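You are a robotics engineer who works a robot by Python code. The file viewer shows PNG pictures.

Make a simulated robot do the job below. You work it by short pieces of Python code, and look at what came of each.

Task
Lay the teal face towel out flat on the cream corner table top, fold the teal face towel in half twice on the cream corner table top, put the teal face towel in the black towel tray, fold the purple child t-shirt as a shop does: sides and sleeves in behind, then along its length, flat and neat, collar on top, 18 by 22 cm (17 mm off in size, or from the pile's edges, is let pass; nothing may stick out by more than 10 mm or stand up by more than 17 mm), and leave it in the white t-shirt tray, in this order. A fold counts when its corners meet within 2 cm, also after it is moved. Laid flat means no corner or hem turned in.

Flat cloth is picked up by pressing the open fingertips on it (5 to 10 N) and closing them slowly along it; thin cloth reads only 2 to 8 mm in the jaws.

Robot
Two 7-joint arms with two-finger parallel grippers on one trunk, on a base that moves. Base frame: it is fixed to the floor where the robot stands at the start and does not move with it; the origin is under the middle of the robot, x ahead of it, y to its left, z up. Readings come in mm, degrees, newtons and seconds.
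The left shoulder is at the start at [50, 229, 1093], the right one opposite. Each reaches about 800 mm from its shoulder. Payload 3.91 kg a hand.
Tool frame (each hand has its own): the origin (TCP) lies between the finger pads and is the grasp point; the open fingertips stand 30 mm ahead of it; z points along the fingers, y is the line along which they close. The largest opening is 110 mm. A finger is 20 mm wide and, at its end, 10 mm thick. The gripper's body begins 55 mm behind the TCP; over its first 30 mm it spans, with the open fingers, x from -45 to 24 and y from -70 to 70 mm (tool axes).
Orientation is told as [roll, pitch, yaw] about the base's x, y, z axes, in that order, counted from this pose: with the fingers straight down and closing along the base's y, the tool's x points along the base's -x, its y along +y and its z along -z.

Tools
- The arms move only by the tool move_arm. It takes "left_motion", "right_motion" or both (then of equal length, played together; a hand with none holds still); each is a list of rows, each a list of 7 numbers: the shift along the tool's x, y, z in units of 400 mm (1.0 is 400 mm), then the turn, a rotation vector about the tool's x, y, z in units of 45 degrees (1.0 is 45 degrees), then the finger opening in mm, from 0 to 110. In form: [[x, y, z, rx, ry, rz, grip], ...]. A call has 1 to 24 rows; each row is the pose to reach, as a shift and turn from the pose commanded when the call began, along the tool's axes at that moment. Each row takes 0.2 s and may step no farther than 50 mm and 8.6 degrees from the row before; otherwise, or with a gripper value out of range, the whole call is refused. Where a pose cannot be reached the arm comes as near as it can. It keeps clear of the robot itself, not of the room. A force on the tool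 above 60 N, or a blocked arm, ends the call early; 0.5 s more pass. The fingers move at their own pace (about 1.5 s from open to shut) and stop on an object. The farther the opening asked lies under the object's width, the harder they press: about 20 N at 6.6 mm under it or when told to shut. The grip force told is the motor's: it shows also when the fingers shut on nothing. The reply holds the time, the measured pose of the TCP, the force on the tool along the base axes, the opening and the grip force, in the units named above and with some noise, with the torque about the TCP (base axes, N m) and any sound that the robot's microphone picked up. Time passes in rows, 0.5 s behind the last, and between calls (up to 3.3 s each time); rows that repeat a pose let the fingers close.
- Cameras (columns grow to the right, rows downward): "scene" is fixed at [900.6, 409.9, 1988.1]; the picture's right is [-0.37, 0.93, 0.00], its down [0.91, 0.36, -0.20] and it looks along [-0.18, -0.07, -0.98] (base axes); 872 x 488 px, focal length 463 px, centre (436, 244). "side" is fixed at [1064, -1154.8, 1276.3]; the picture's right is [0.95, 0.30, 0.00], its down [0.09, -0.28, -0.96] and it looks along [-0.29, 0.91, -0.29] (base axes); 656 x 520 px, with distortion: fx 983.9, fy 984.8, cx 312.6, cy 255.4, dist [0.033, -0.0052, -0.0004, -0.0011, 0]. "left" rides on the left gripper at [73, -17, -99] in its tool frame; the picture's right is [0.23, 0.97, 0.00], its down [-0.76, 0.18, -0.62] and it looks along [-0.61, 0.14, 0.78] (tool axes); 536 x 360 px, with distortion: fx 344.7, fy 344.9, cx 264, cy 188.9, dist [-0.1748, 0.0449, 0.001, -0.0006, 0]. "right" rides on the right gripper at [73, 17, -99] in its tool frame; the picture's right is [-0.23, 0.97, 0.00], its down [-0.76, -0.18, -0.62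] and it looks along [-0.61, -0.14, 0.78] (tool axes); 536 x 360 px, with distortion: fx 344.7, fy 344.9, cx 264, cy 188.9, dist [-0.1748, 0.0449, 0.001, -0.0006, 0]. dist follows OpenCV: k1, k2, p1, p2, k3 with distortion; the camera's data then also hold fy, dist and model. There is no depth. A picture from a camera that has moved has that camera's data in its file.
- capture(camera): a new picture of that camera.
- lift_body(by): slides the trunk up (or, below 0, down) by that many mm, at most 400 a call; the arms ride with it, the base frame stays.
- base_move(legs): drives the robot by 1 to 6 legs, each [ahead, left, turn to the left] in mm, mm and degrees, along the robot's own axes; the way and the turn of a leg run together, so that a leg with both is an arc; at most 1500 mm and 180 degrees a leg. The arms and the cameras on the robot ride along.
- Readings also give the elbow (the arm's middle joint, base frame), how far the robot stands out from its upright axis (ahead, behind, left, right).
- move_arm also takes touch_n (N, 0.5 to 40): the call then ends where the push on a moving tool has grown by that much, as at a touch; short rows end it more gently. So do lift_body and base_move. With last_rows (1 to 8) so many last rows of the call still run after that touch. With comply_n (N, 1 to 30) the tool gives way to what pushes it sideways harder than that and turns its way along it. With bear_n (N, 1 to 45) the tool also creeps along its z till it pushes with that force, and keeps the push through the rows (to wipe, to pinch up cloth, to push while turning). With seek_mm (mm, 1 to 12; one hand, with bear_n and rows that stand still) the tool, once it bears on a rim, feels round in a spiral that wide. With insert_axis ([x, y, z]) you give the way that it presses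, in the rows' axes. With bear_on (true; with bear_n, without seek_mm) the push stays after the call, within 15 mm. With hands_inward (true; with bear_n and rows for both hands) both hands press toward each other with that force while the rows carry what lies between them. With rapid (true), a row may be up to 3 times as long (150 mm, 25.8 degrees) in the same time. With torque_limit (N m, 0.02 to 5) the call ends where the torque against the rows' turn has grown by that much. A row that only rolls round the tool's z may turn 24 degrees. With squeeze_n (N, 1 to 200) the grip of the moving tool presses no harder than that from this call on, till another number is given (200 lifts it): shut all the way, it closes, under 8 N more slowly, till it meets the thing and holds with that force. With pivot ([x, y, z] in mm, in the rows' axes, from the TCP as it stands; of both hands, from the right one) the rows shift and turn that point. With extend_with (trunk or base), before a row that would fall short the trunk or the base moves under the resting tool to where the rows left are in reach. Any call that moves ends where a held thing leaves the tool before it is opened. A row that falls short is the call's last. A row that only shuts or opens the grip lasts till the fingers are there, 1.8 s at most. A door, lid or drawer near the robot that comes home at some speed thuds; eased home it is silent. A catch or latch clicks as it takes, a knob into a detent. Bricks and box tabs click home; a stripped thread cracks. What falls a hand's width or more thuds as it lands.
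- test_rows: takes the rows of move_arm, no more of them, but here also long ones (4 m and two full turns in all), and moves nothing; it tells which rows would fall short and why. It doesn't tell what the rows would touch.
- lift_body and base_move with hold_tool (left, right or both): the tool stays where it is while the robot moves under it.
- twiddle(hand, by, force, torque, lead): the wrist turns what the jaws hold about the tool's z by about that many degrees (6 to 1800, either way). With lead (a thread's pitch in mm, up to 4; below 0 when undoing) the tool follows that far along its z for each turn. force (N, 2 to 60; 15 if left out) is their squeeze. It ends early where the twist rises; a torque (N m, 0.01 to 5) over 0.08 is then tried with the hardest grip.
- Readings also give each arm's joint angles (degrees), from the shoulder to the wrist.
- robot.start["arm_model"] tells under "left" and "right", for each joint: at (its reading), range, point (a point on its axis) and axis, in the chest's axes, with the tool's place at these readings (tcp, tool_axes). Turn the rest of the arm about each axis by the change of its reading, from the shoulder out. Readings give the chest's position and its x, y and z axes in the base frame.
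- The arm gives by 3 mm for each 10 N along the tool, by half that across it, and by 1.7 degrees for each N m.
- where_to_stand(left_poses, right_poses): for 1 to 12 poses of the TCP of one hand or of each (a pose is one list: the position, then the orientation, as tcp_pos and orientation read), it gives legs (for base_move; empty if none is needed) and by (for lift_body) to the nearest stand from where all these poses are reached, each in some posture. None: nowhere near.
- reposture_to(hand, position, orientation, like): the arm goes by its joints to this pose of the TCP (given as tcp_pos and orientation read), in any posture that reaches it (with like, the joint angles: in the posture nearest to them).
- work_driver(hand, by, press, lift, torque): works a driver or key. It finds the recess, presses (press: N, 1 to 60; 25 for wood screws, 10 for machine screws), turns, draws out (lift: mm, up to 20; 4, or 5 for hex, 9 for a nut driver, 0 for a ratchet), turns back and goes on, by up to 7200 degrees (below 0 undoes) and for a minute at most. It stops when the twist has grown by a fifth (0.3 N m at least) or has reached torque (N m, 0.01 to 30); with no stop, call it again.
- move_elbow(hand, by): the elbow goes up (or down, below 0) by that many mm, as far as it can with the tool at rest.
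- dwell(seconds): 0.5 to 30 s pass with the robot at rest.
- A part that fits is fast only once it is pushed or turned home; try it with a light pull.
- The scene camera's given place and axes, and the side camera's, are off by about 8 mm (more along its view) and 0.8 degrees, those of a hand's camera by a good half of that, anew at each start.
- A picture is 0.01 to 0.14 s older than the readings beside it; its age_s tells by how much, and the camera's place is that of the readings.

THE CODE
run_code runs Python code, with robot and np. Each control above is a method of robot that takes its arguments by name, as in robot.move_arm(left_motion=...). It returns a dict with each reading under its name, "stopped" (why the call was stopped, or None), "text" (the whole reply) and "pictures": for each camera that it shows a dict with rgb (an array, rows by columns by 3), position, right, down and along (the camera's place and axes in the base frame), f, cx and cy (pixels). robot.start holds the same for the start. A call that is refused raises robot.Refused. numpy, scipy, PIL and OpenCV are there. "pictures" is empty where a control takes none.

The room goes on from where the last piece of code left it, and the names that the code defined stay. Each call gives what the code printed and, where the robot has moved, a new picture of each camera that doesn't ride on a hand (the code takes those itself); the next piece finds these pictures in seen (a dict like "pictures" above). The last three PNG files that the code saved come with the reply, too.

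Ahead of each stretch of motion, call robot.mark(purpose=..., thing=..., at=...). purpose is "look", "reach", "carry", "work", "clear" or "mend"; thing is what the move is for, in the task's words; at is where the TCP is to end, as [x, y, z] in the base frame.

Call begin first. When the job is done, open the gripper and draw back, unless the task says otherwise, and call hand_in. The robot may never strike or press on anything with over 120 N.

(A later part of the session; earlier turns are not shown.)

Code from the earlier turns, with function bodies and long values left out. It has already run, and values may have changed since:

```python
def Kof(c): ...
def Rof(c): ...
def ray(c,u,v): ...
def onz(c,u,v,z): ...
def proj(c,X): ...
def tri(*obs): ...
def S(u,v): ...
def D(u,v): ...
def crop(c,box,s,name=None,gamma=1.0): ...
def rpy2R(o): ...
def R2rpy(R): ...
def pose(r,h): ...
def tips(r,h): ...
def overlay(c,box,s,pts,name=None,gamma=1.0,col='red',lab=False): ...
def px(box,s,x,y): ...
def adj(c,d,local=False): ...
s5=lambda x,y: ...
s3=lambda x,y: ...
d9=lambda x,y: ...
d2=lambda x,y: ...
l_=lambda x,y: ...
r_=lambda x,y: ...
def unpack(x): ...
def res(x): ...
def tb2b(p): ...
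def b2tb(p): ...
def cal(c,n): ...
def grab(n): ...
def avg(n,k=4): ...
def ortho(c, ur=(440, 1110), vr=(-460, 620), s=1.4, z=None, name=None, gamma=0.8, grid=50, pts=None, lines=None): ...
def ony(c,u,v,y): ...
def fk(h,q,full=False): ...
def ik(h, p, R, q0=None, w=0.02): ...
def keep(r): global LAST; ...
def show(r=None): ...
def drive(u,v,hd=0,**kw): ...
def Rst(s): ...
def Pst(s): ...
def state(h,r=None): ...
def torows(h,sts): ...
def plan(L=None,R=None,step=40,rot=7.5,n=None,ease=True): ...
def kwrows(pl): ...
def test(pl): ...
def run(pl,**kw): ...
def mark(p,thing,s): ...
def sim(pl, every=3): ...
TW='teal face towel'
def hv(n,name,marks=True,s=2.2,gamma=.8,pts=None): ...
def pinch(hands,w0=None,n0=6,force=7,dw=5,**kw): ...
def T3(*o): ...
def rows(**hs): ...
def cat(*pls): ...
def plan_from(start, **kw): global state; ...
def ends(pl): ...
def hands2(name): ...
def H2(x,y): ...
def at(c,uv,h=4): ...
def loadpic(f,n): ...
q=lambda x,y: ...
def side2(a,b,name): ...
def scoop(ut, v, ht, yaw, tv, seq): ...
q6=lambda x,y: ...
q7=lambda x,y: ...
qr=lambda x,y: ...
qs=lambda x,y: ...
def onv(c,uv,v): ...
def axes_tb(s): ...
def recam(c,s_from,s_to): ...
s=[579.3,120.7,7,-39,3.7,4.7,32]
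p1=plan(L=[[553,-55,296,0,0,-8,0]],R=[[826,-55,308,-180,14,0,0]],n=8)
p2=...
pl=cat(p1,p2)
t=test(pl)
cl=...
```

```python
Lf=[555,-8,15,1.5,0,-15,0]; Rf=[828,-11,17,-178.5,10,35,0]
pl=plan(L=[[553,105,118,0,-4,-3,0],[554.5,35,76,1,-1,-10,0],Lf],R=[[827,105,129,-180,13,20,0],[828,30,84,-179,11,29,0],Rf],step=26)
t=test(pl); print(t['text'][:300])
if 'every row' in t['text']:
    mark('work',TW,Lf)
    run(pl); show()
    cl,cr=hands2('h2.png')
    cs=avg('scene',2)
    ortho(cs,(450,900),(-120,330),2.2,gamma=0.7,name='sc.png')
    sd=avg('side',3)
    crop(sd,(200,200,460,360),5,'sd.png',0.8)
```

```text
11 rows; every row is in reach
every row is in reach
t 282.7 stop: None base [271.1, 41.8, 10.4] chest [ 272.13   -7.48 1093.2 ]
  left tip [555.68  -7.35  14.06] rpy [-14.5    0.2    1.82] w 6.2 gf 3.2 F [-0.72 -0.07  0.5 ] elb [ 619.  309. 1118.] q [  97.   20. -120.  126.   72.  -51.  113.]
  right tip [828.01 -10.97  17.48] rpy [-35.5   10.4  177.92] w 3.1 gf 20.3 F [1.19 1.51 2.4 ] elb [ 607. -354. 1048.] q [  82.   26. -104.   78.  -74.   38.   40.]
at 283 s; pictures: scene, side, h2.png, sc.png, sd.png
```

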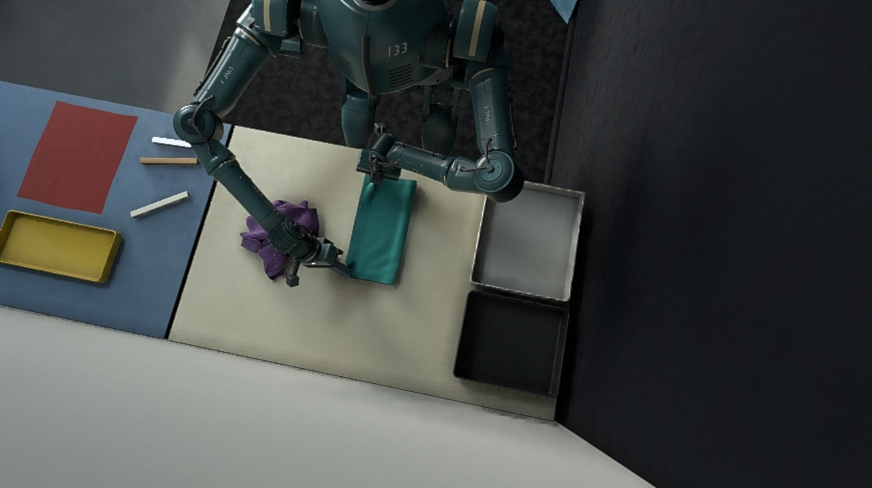

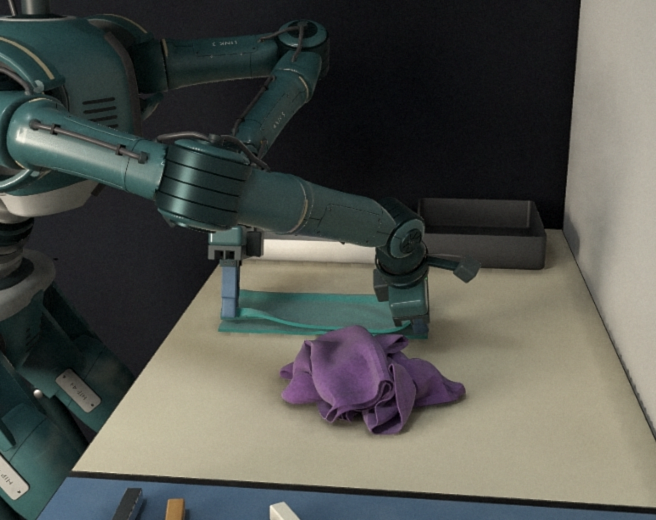

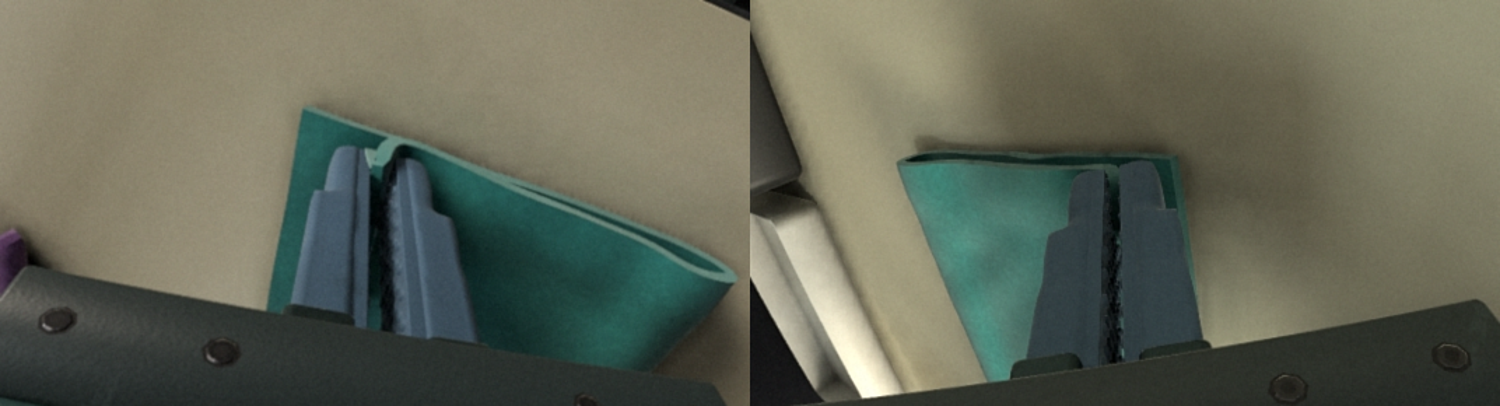

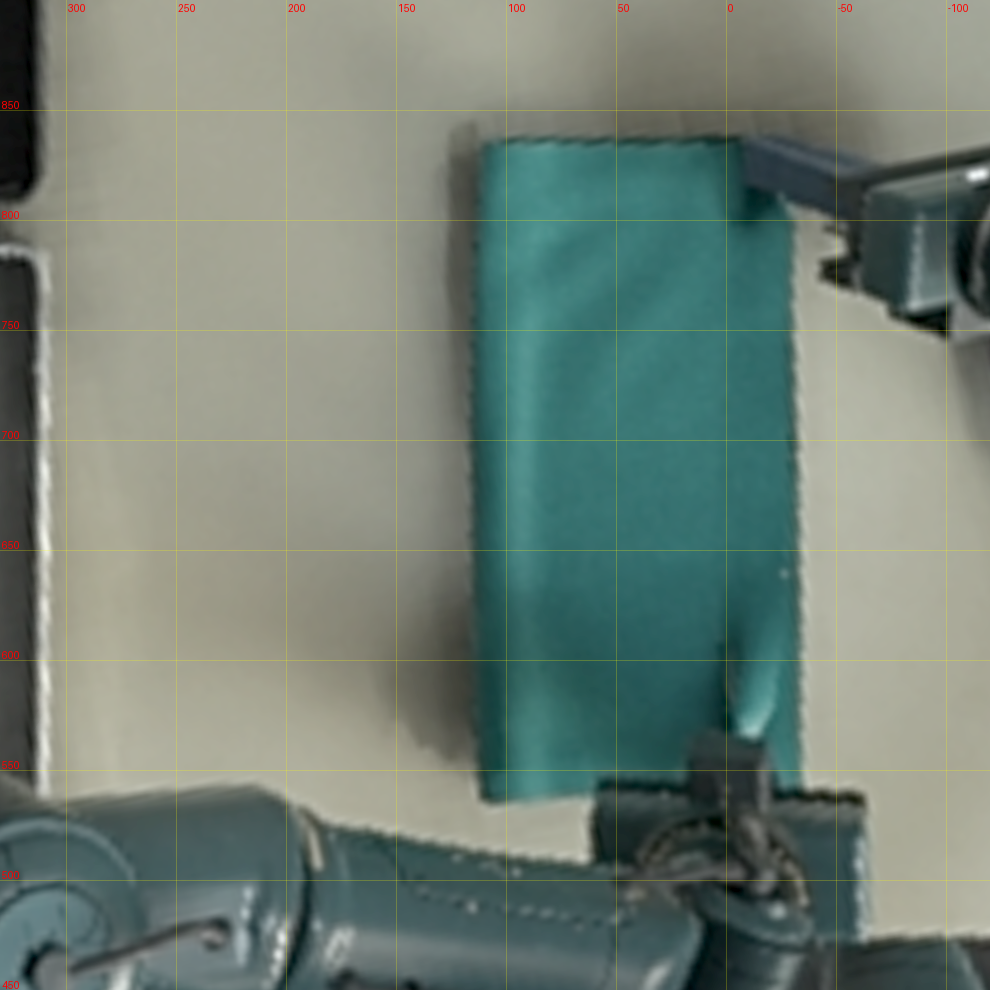

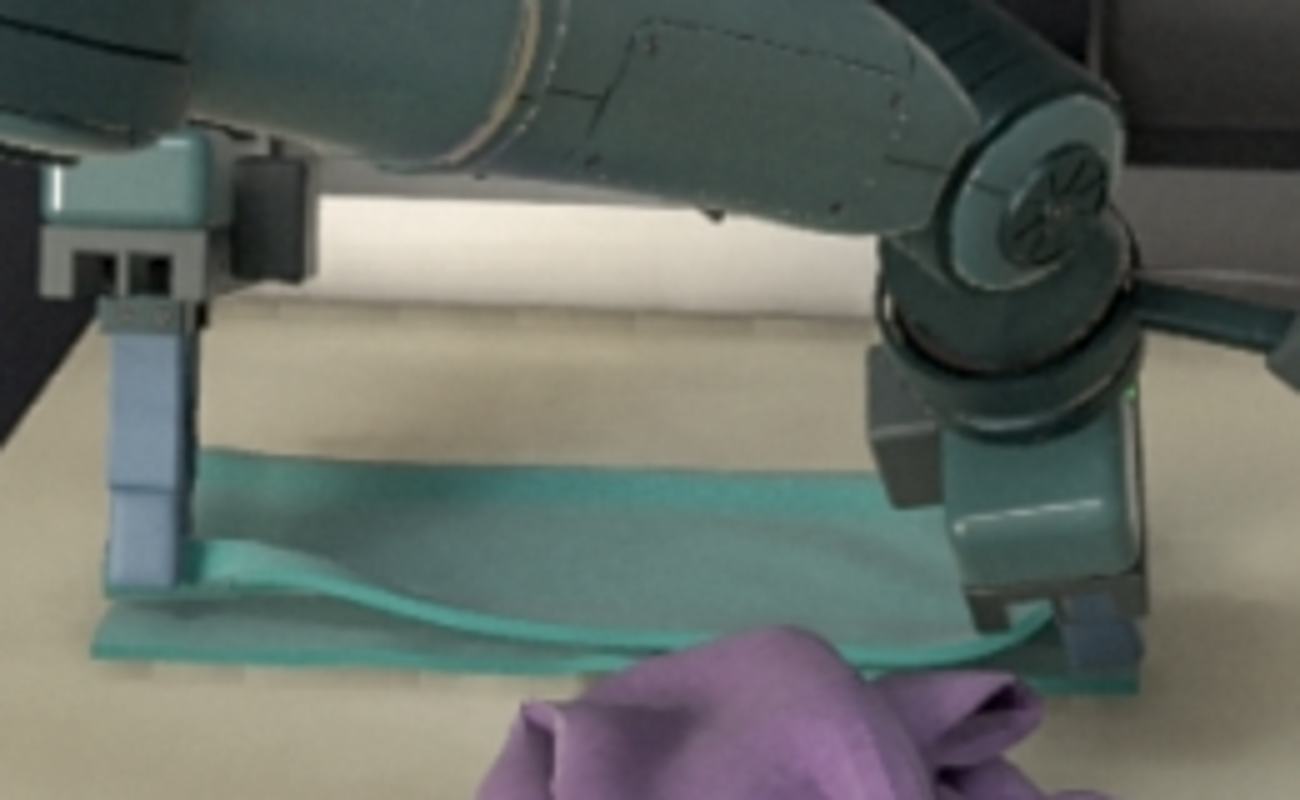

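```python
print('L bottom corner',at(cl,H2(304,108),3),'R bottom corner',at(cr,H2(1175,157),6), at(cr,H2(1175,157),3))
print('R top edge',at(cr,H2(1100,165),17),'fold',at(cr,H2(900,162),12))
print('L top edge',at(cl,H2(405,143),14),'fold',at(cl,H2(735,278),10))
crop(cr,(180,80,380,260),5,'cr.png',0.7)
```

```text
L bottom corner [545.09 -37.23] R bottom corner [835.11 -23.31] [834.05 -21.37]
R top edge [835.04  -3.45] fold [828.36 134.29]
L top edge [540.21  -2.41] fold [542.   109.52]
at 283 s; pictures: cr.png
```

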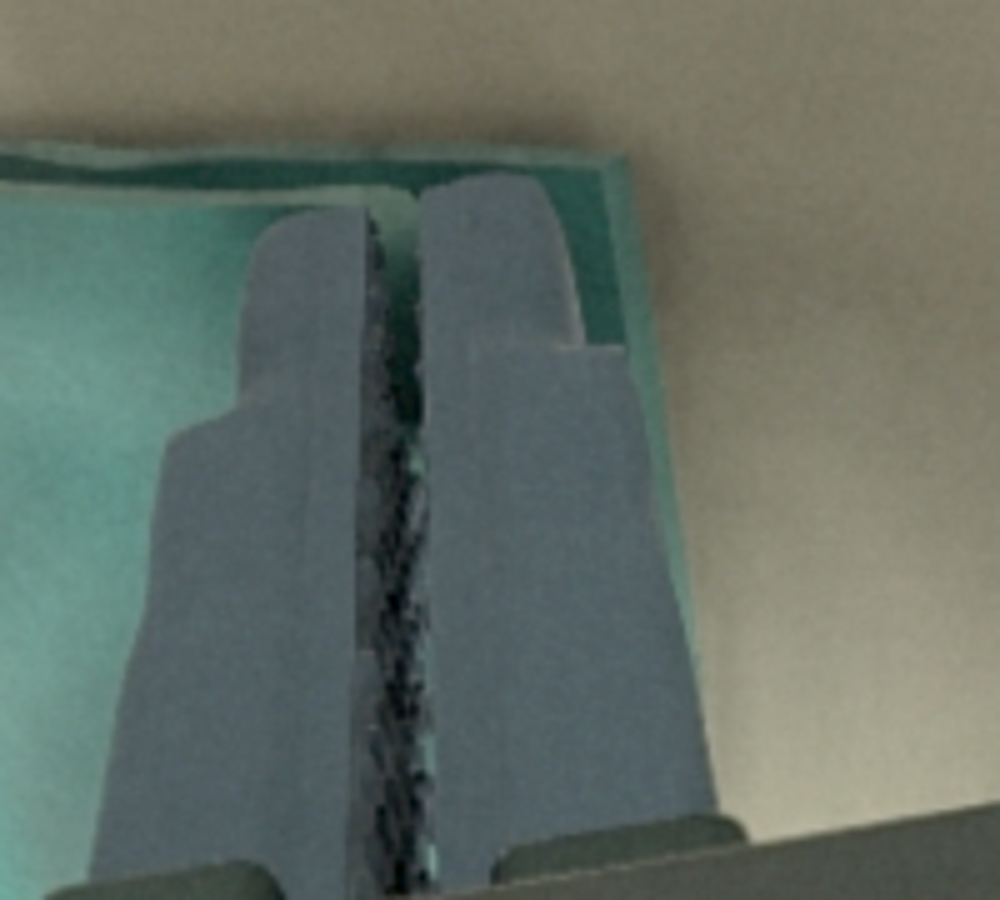

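```python
p1=rows(left=[[555.5,-10,15,1.5,0,-15,16],[555.5,-12,16,1.5,0,-15,30],[555.5,-15,17,1.5,0,-15,46],[555.5,-15,22,1.5,0,-15,46],[556,-15,40,0,0,-14,46]],
        right=[[828,-11,18,-178.5,10,35,12],[828,-15,21,-178.5,10,35,16],[828,-25,25,-178.5,10,35,20],[828,-38,34,-178.5,10,35,24],[828,-44,52,-180,10,32,30]])
p2=plan_from(ends(p1),L=[[566,-8,75,-10,0,-10,40]],R=[[824,-40,80,-192,9,24,36]],n=3)
pl=cat(p1,p2)
t=test(pl); print(t['text'][:300])
if 'every row' in t['text']:
    mark('clear',TW,[566,-8,75,-10,0,-10,40])
    run(pl); show()
    cl,cr=hands2('h2.png')
    cs=avg('scene',2)
    ortho(cs,(450,900),(-120,330),2.2,gamma=0.7,name='sc.png')
    sd=avg('side',3)
    crop(sd,(200,240,460,360),5,'sd.png',0.8)
```

```text
8 rows; every row is in reach
every row is in reach
t 285.0 stop: None base [271.1, 41.8, 10.4] chest [ 272.03   -7.47 1092.6 ]
  left tip [566.29  -7.94  74.78] rpy [-10.1   -1.9   -9.88] w 41.3 gf 0.1 F [-0.78 -0.37  0.2 ] elb [ 612.  304. 1168.] q [ 106.   19. -114.  126.   89.  -56.   95.]
  right tip [823.99 -40.    79.37] rpy [-25.     3.7  167.22] w 37.1 gf 0.0 F [0.54 0.72 1.1 ] elb [ 609. -354. 1111.] q [  95.   26. -108.   83.  -76.   51.   64.]
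at 285 s; pictures: scene, side, h2.png, sc.png, sd.png
```

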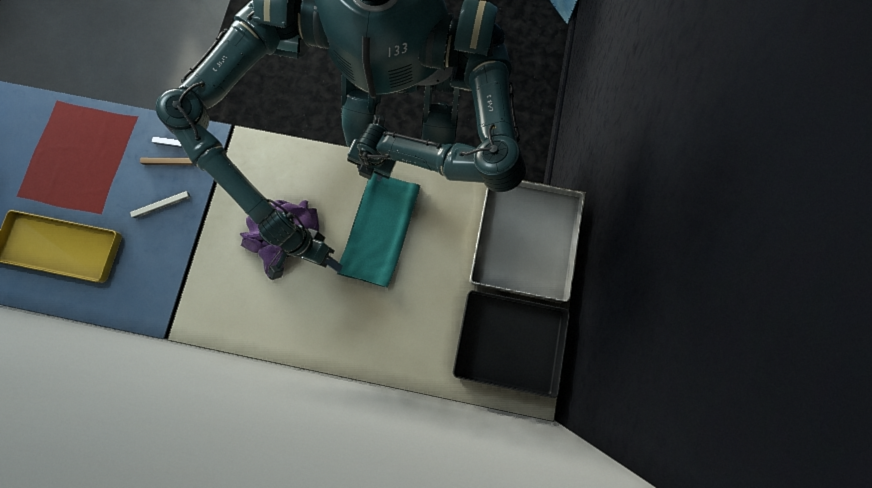

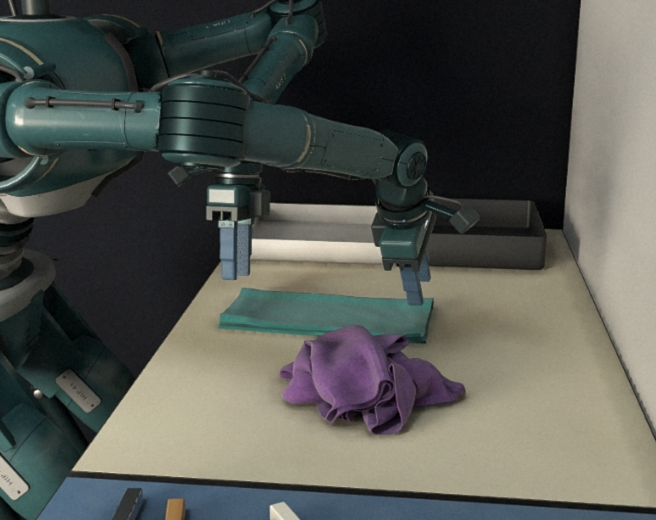

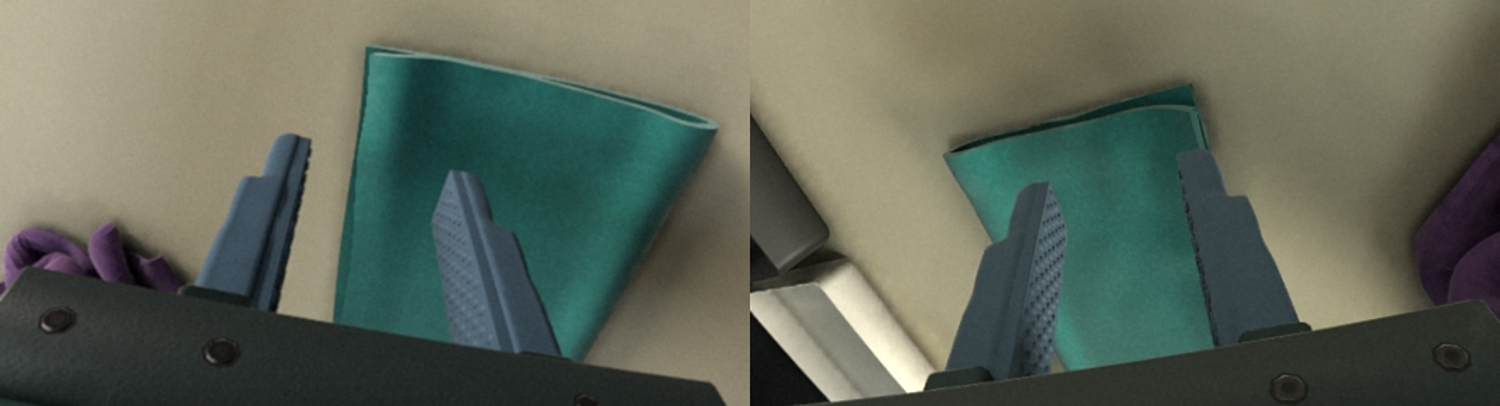

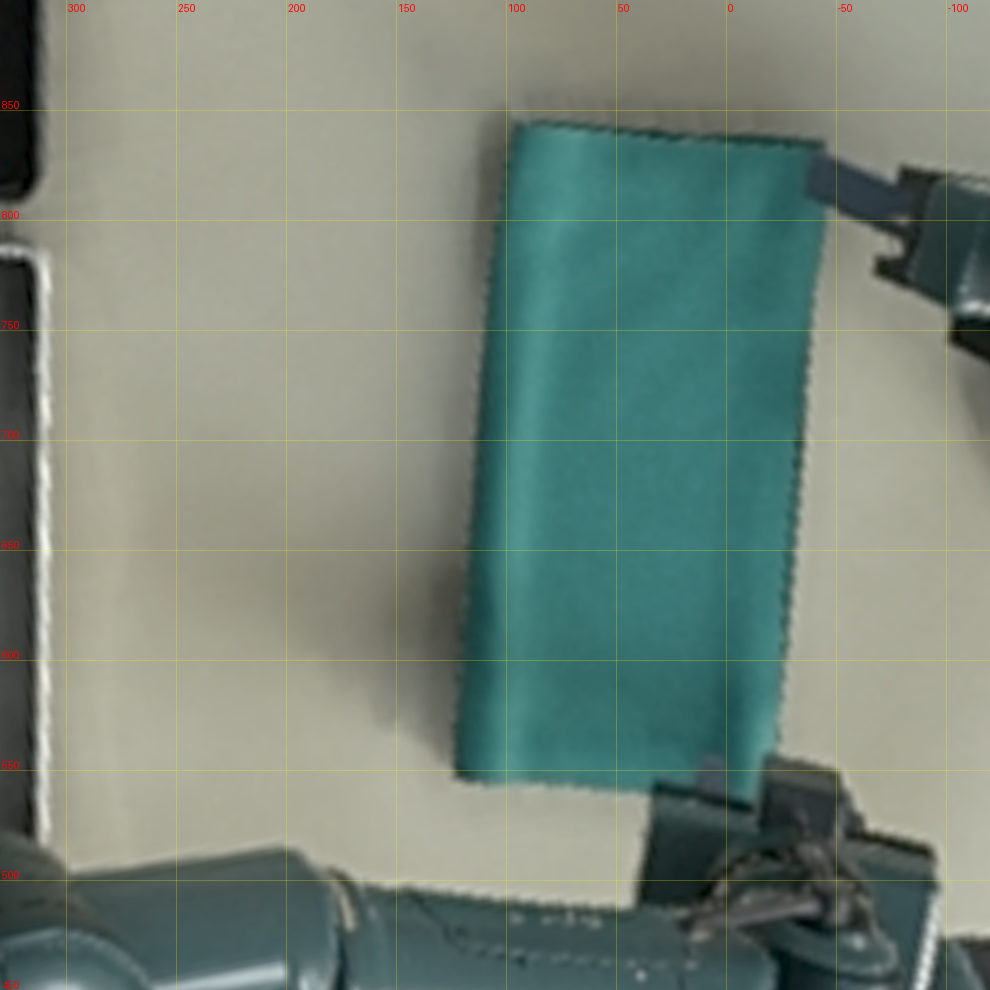

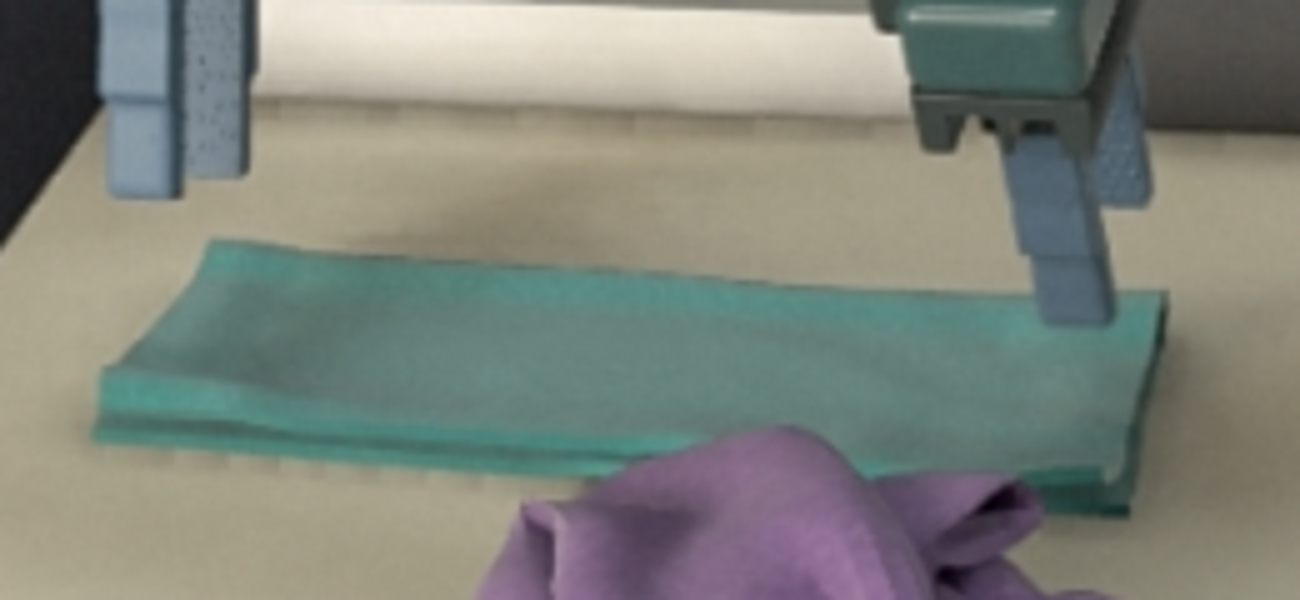

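```python
bR=(120,40,360,160); crop(cr,bR,5.5,'cr.png',0.7)
bL=(240,10,530,130); crop(cl,bL,5,'cl.png',0.7)
bS=(400,320,440,350); crop(sd,bS,24,'sd.png',0.7)
```

```text
at 285 s; pictures: cr.png, cl.png, sd.png
```

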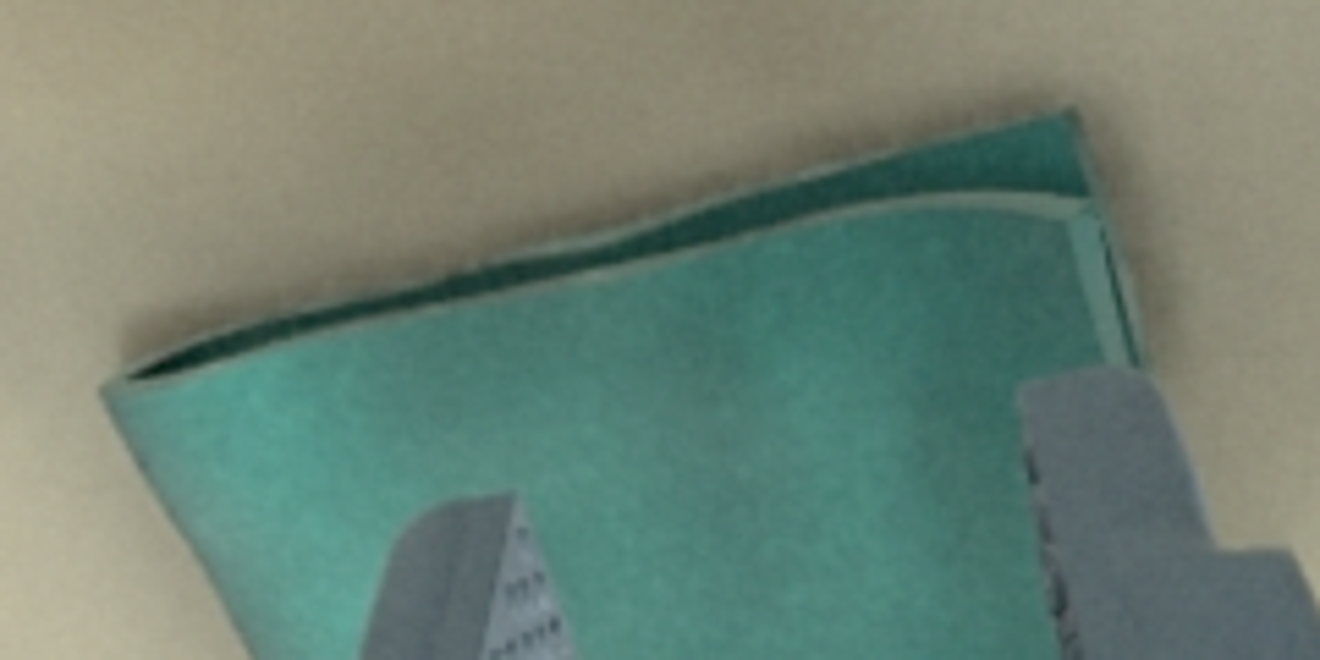

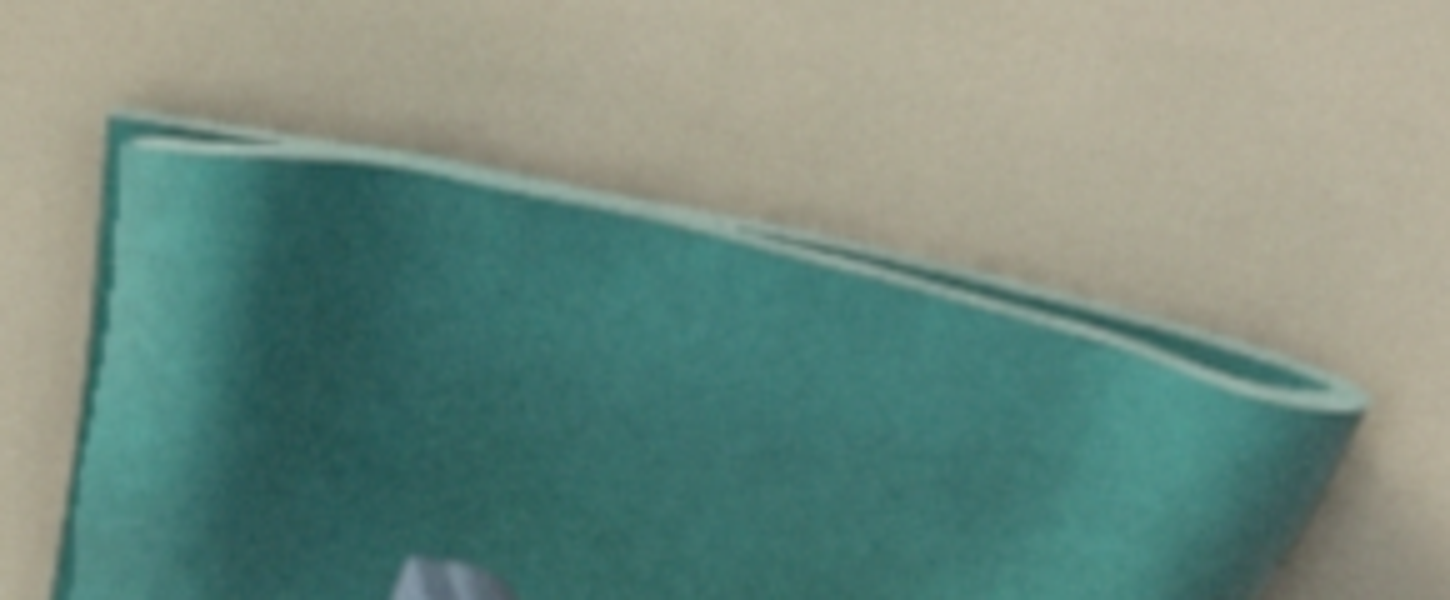

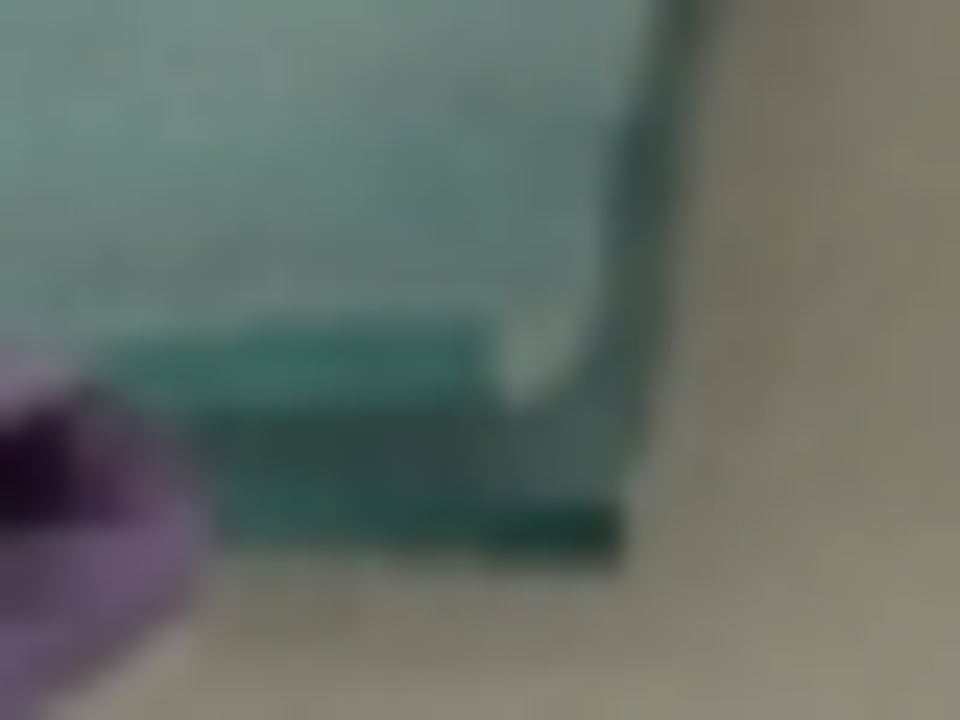

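```python
print('far bottom',T3((cr,*px(bR,5.5,1072,112)),(sd,*px(bS,24,622,535))), at(cr,px(bR,5.5,1072,112),2))
print('far top',T3((cr,*px(bR,5.5,1082,210)),(sd,*px(bS,24,505,365))))
print('far fold',at(cr,px(bR,5.5,102,388),10),at(cr,px(bR,5.5,102,388),12))
b0=(200,240,460,360)
print('near bottom',T3((cl,*px(bL,5,110,115)),(sd,*px(b0,5,93,435))),at(cl,px(bL,5,110,115),2))
print('near top',T3((cl,*px(bL,5,128,145)),(sd,*px(b0,5,100,402))))
print('near fold',at(cl,px(bL,5,1365,402),8))
from scipy import ndimage
im=ortho(cs,(520,860),(-70,140),3,gamma=0.7,name='sc.png',grid=20)
```

```text
far bottom (array([834.65, -39.05,   1.76]), [2.7, 2.7]) [831.99 -38.65]
far top (array([827.42, -41.48,  13.19]), [3.0, 3.0])
far fold [840.23 114.51] [840.55 111.93]
near bottom (array([541.77, -25.4 ,   5.5 ]), [0.8, 0.8]) [543.42 -25.82]
near top (array([542.98, -21.6 ,  14.16]), [0.5, 0.5])
near fold [551.9  121.33]
at 285 s; pictures: sc.png
```

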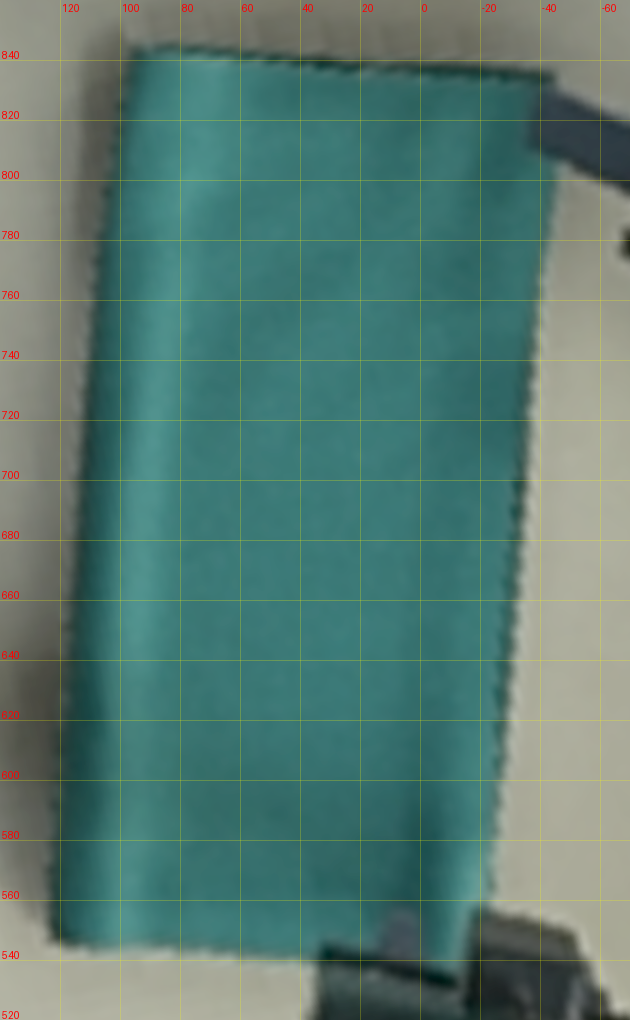

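```python
Lh=[828,65,38,-94,-8,-10,36]; Rh=[820,-13,40,-274,-8,10,36]
pl=plan(L=[[700,70,85,-55,-3,-12,38],Lh],R=[[822,-35,70,-235,0,16,36],Rh],step=35)
t=test(pl); print(t['text'][:400])
if 'every row' in t['text']:
    mark('reach',TW,[828,65,5,-94,-8,-10,36])
    run(pl); show()
    cl,cr=hands2('h2.png')
```

```text
13 rows; every row is in reach
every row is in reach
t 288.2 stop: None base [271.1, 41.8, 10.4] chest [ 272.03   -7.47 1092.7 ]
  left tip [827.51  64.91  37.75] rpy [ -7.7  -10.3  -93.48] w 35.5 gf 0.1 F [-0.55 -0.21  0.2 ] elb [ 627.  280. 1079.] q [  88.   14. -105.   56.  111.  -76.  -56.]
  right tip [819.38 -12.72  40.17] rpy [ 8.9  -9.5  85.42] w 37.1 gf 0.1 F [0.03 0.71 0.7 ] elb [ 633. -238. 1104.] q [  94.    4. -118.   52.  -55.   70.  134.]
at 288 s; pictures: scene, side, h2.png
```

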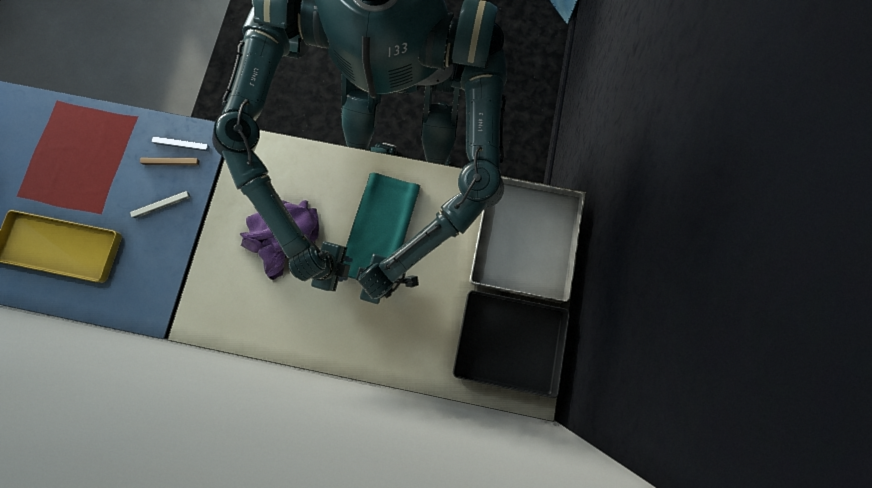

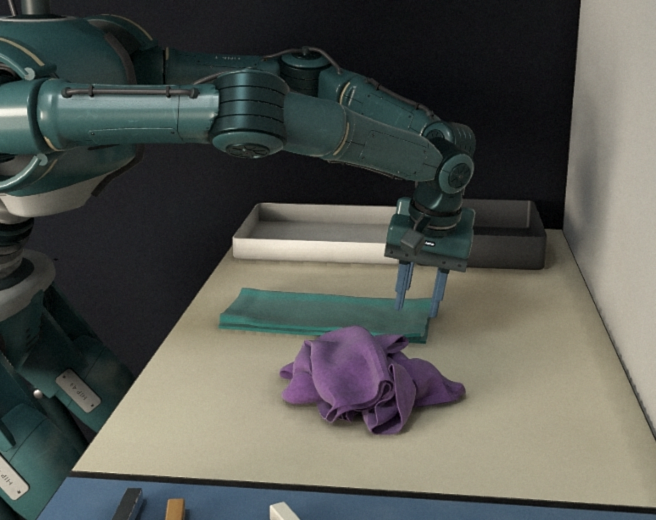

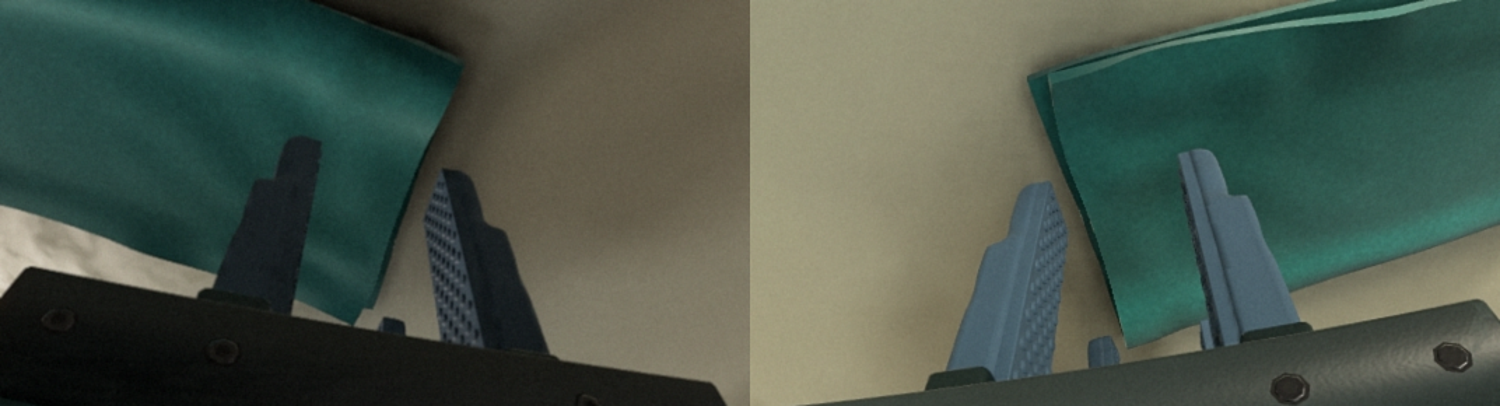

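```python
for h in (2,5):
    print('R bottom corner',at(cr,H2(1028,77),h),'edge',at(cr,H2(1066,185),h),at(cr,H2(1100,265),h))
print('R top corner',at(cr,H2(1050,72),15),at(cr,H2(1050,72),12))
print('L fold end',at(cl,H2(463,66),8),at(cl,H2(463,66),10),'edge',at(cl,H2(415,185),2),at(cl,H2(390,255),2),'corner',at(cl,H2(374,308),2))
print('corner tri',T3((cl,*H2(374,308)),(cr,*H2(1028,77))),'top',T3((cl,*H2(355,326)),(cr,*H2(1050,72))),'fold',T3((cl,*H2(463,66)),(cr,*H2(1127,348))))
cs=avg('scene',4)
im=ortho(cs,(520,700),(-70,140),5,gamma=0.7,name='sc.png',grid=20)
```

```text
R bottom corner [835.03 -39.68] edge [838.86   6.08] [840.47  54.05]
R bottom corner [834.64 -40.92] edge [838.39   3.94] [839.98  50.97]
R top corner [826.73 -44.04] [826.97 -42.77]
L fold end [844.72  95.71] [844.56  96.56] edge [840.    41.29] [837.22  -0.69] corner [835.97 -42.13]
corner tri (array([835.4 , -40.25,   3.35]), [0.5, 0.5]) top (array([827.66, -43.84,  14.46]), [0.9, 0.9]) fold (array([843.85, 100.17,  18.44]), [0.0, 0.0])
at 288 s; pictures: sc.png
```

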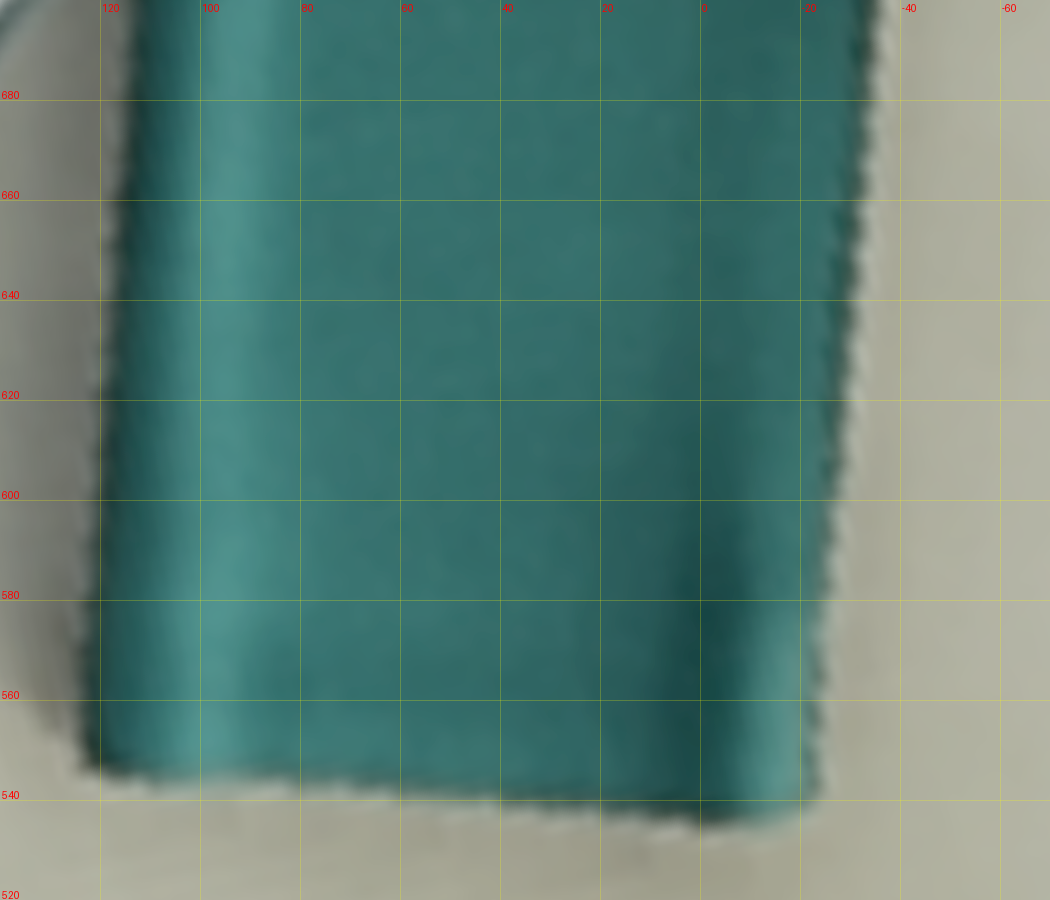

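```python
Lp=[827.5,65,11,-93.6,-8,-10,36]; Rp=[822.8,-12,13.5,-273.6,-8,10,36]
run(plan(L=[Lp],R=[Rp],n=3)); show()
pinch(['left','right'],n0=4,force=6,dw=5); show()
cl,cr=hands2('h2.png')
crop(cr,(180,60,400,260),4.5,'cr.png',0.7)
crop(cl,(160,60,380,260),4.5,'cl.png',0.55)
```

```text
t 289.3 stop: None base [271.1, 41.8, 10.4] chest [ 272.03   -7.47 1092.8 ]
  left tip [827.48  64.03  10.99] rpy [ -7.6  -10.8  -92.98] w 35.5 gf 0.1 F [-0.56 -0.3   0.3 ] elb [ 627.  277. 1062.] q [  85.   14. -105.   54.  110.  -74.  -57.]
  right tip [822.63 -12.1   13.77] rpy [ 8.9  -9.5  85.52] w 37.1 gf 0.0 F [-0.04  0.92  0.7 ] elb [ 634. -229. 1085.] q [  90.    2. -119.   48.  -56.   69.  132.]
t 297.6 stop: None base [271.1, 41.8, 10.4] chest [ 271.19   -7.62 1092.6 ]
  left tip [826.35  61.84   5.29] rpy [ -7.5  -10.9  -92.78] w 11.7 gf 19.3 F [-2.32 -1.    7.  ] elb [ 626.  275. 1058.] q [  84.   13. -105.   54.  109.  -74.  -57.]
  right tip [821.23  -9.54   9.18] rpy [ 8.9  -9.7  85.92] w 10.9 gf 19.5 F [-1.59  1.31  6.2 ] elb [ 633. -225. 1081.] q [  90.    1. -119.   48.  -56.   69.  131.]
at 298 s; pictures: scene, side, h2.png, cr.png, cl.png
```

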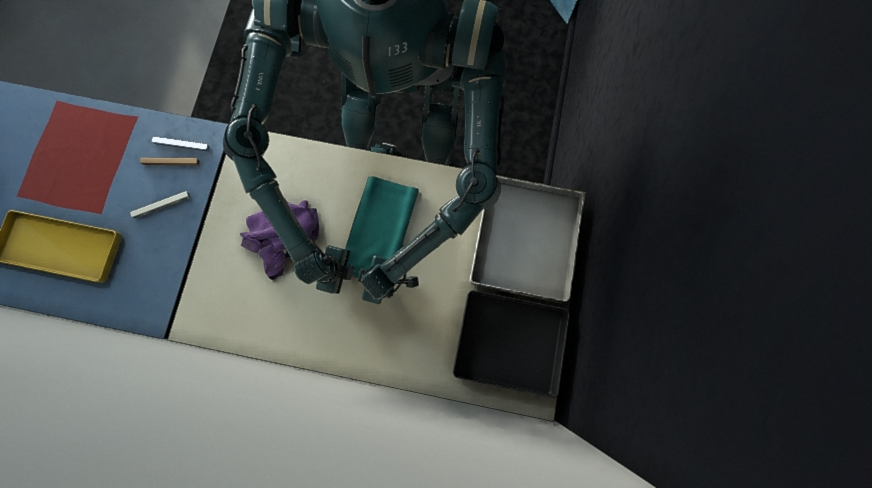

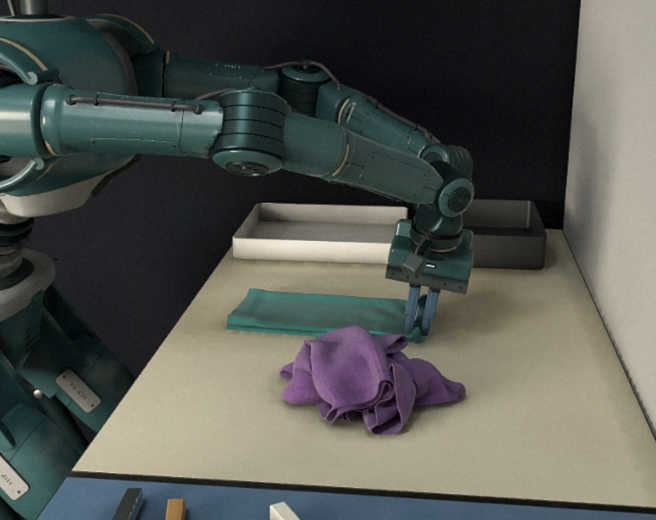

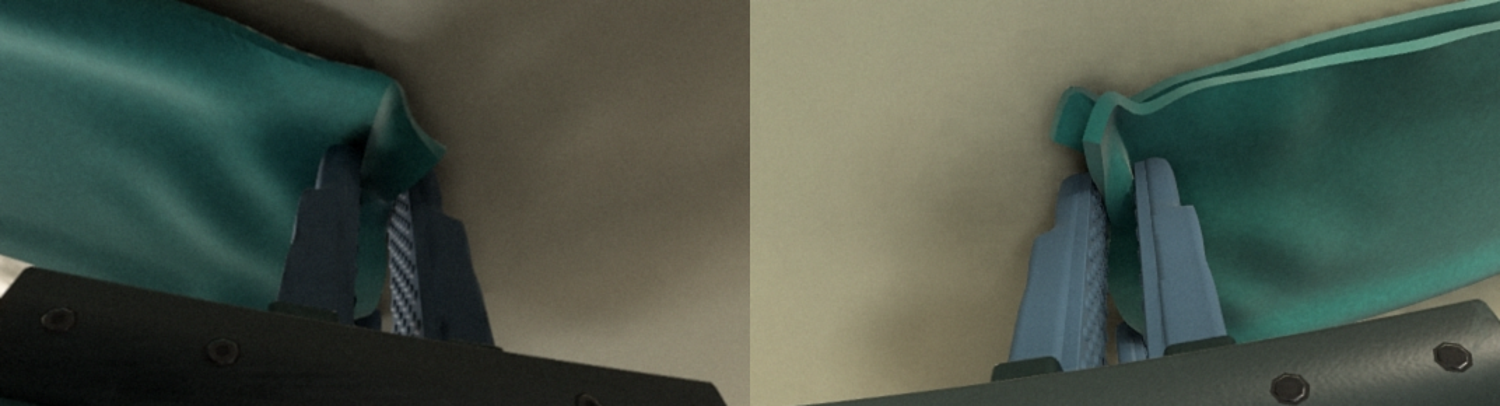

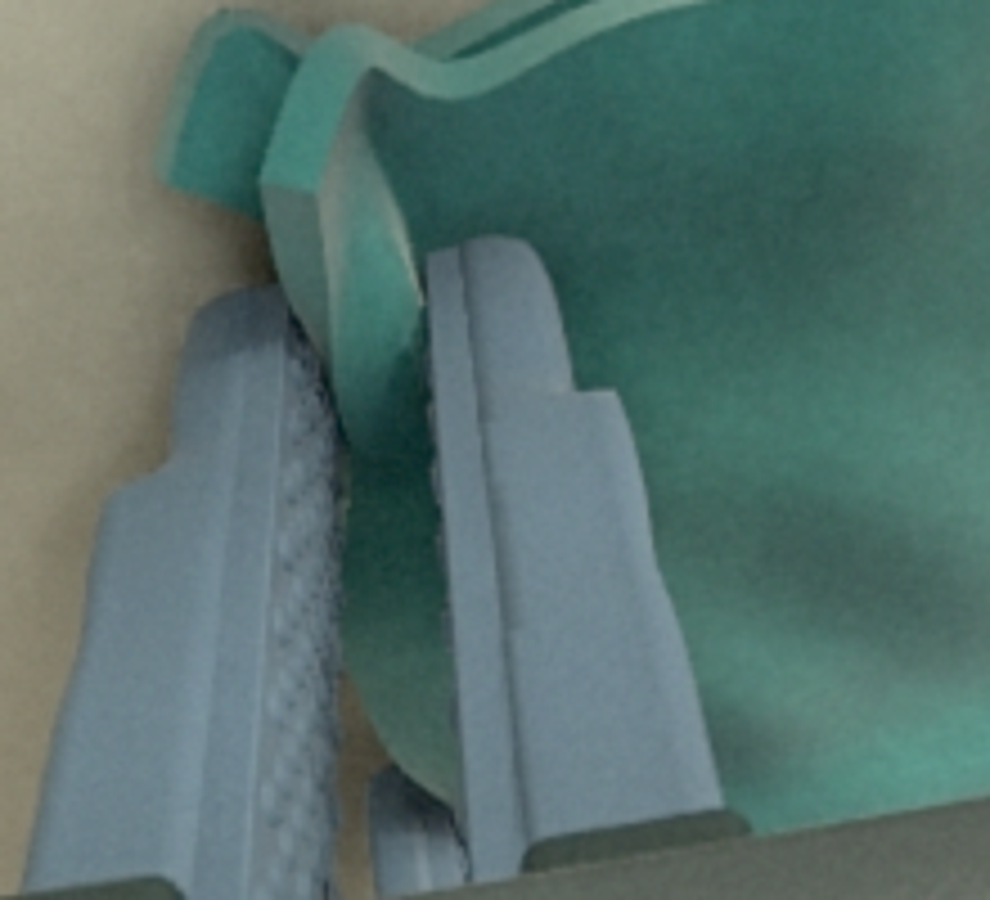

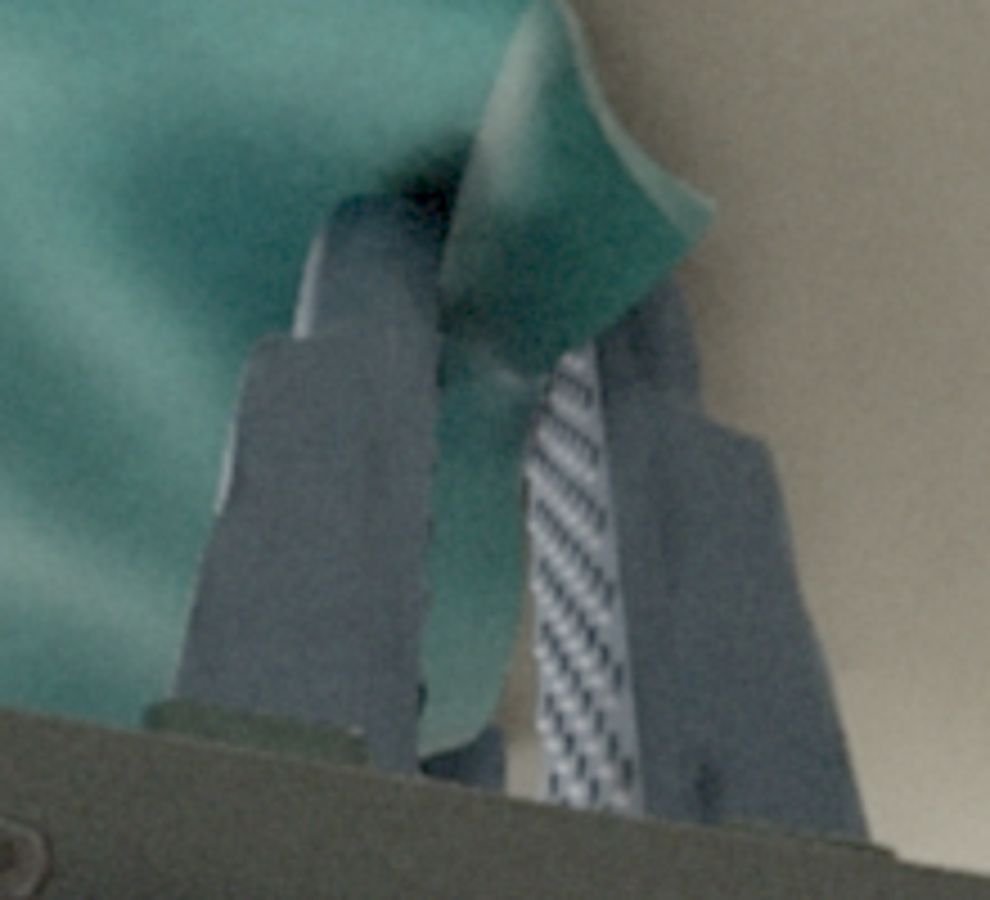

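```python
cs=avg('scene',4)
im=ortho(cs,(520,860),(-70,140),3.4,gamma=0.7,name='sc.png',grid=20)
b=(200,60,330,180)
print('top corner',at(cr,px((180,60,400,260),4.5,290,190),25),'bot',at(cr,px((180,60,400,260),4.5,165,180),12))
sd=avg('side',4); bS=(380,280,450,350); crop(sd,bS,14,'sd.png',0.7)
```

```text
top corner [822.62 -37.98] bot [832.42 -34.7 ]
at 298 s; pictures: sc.png, sd.png
```

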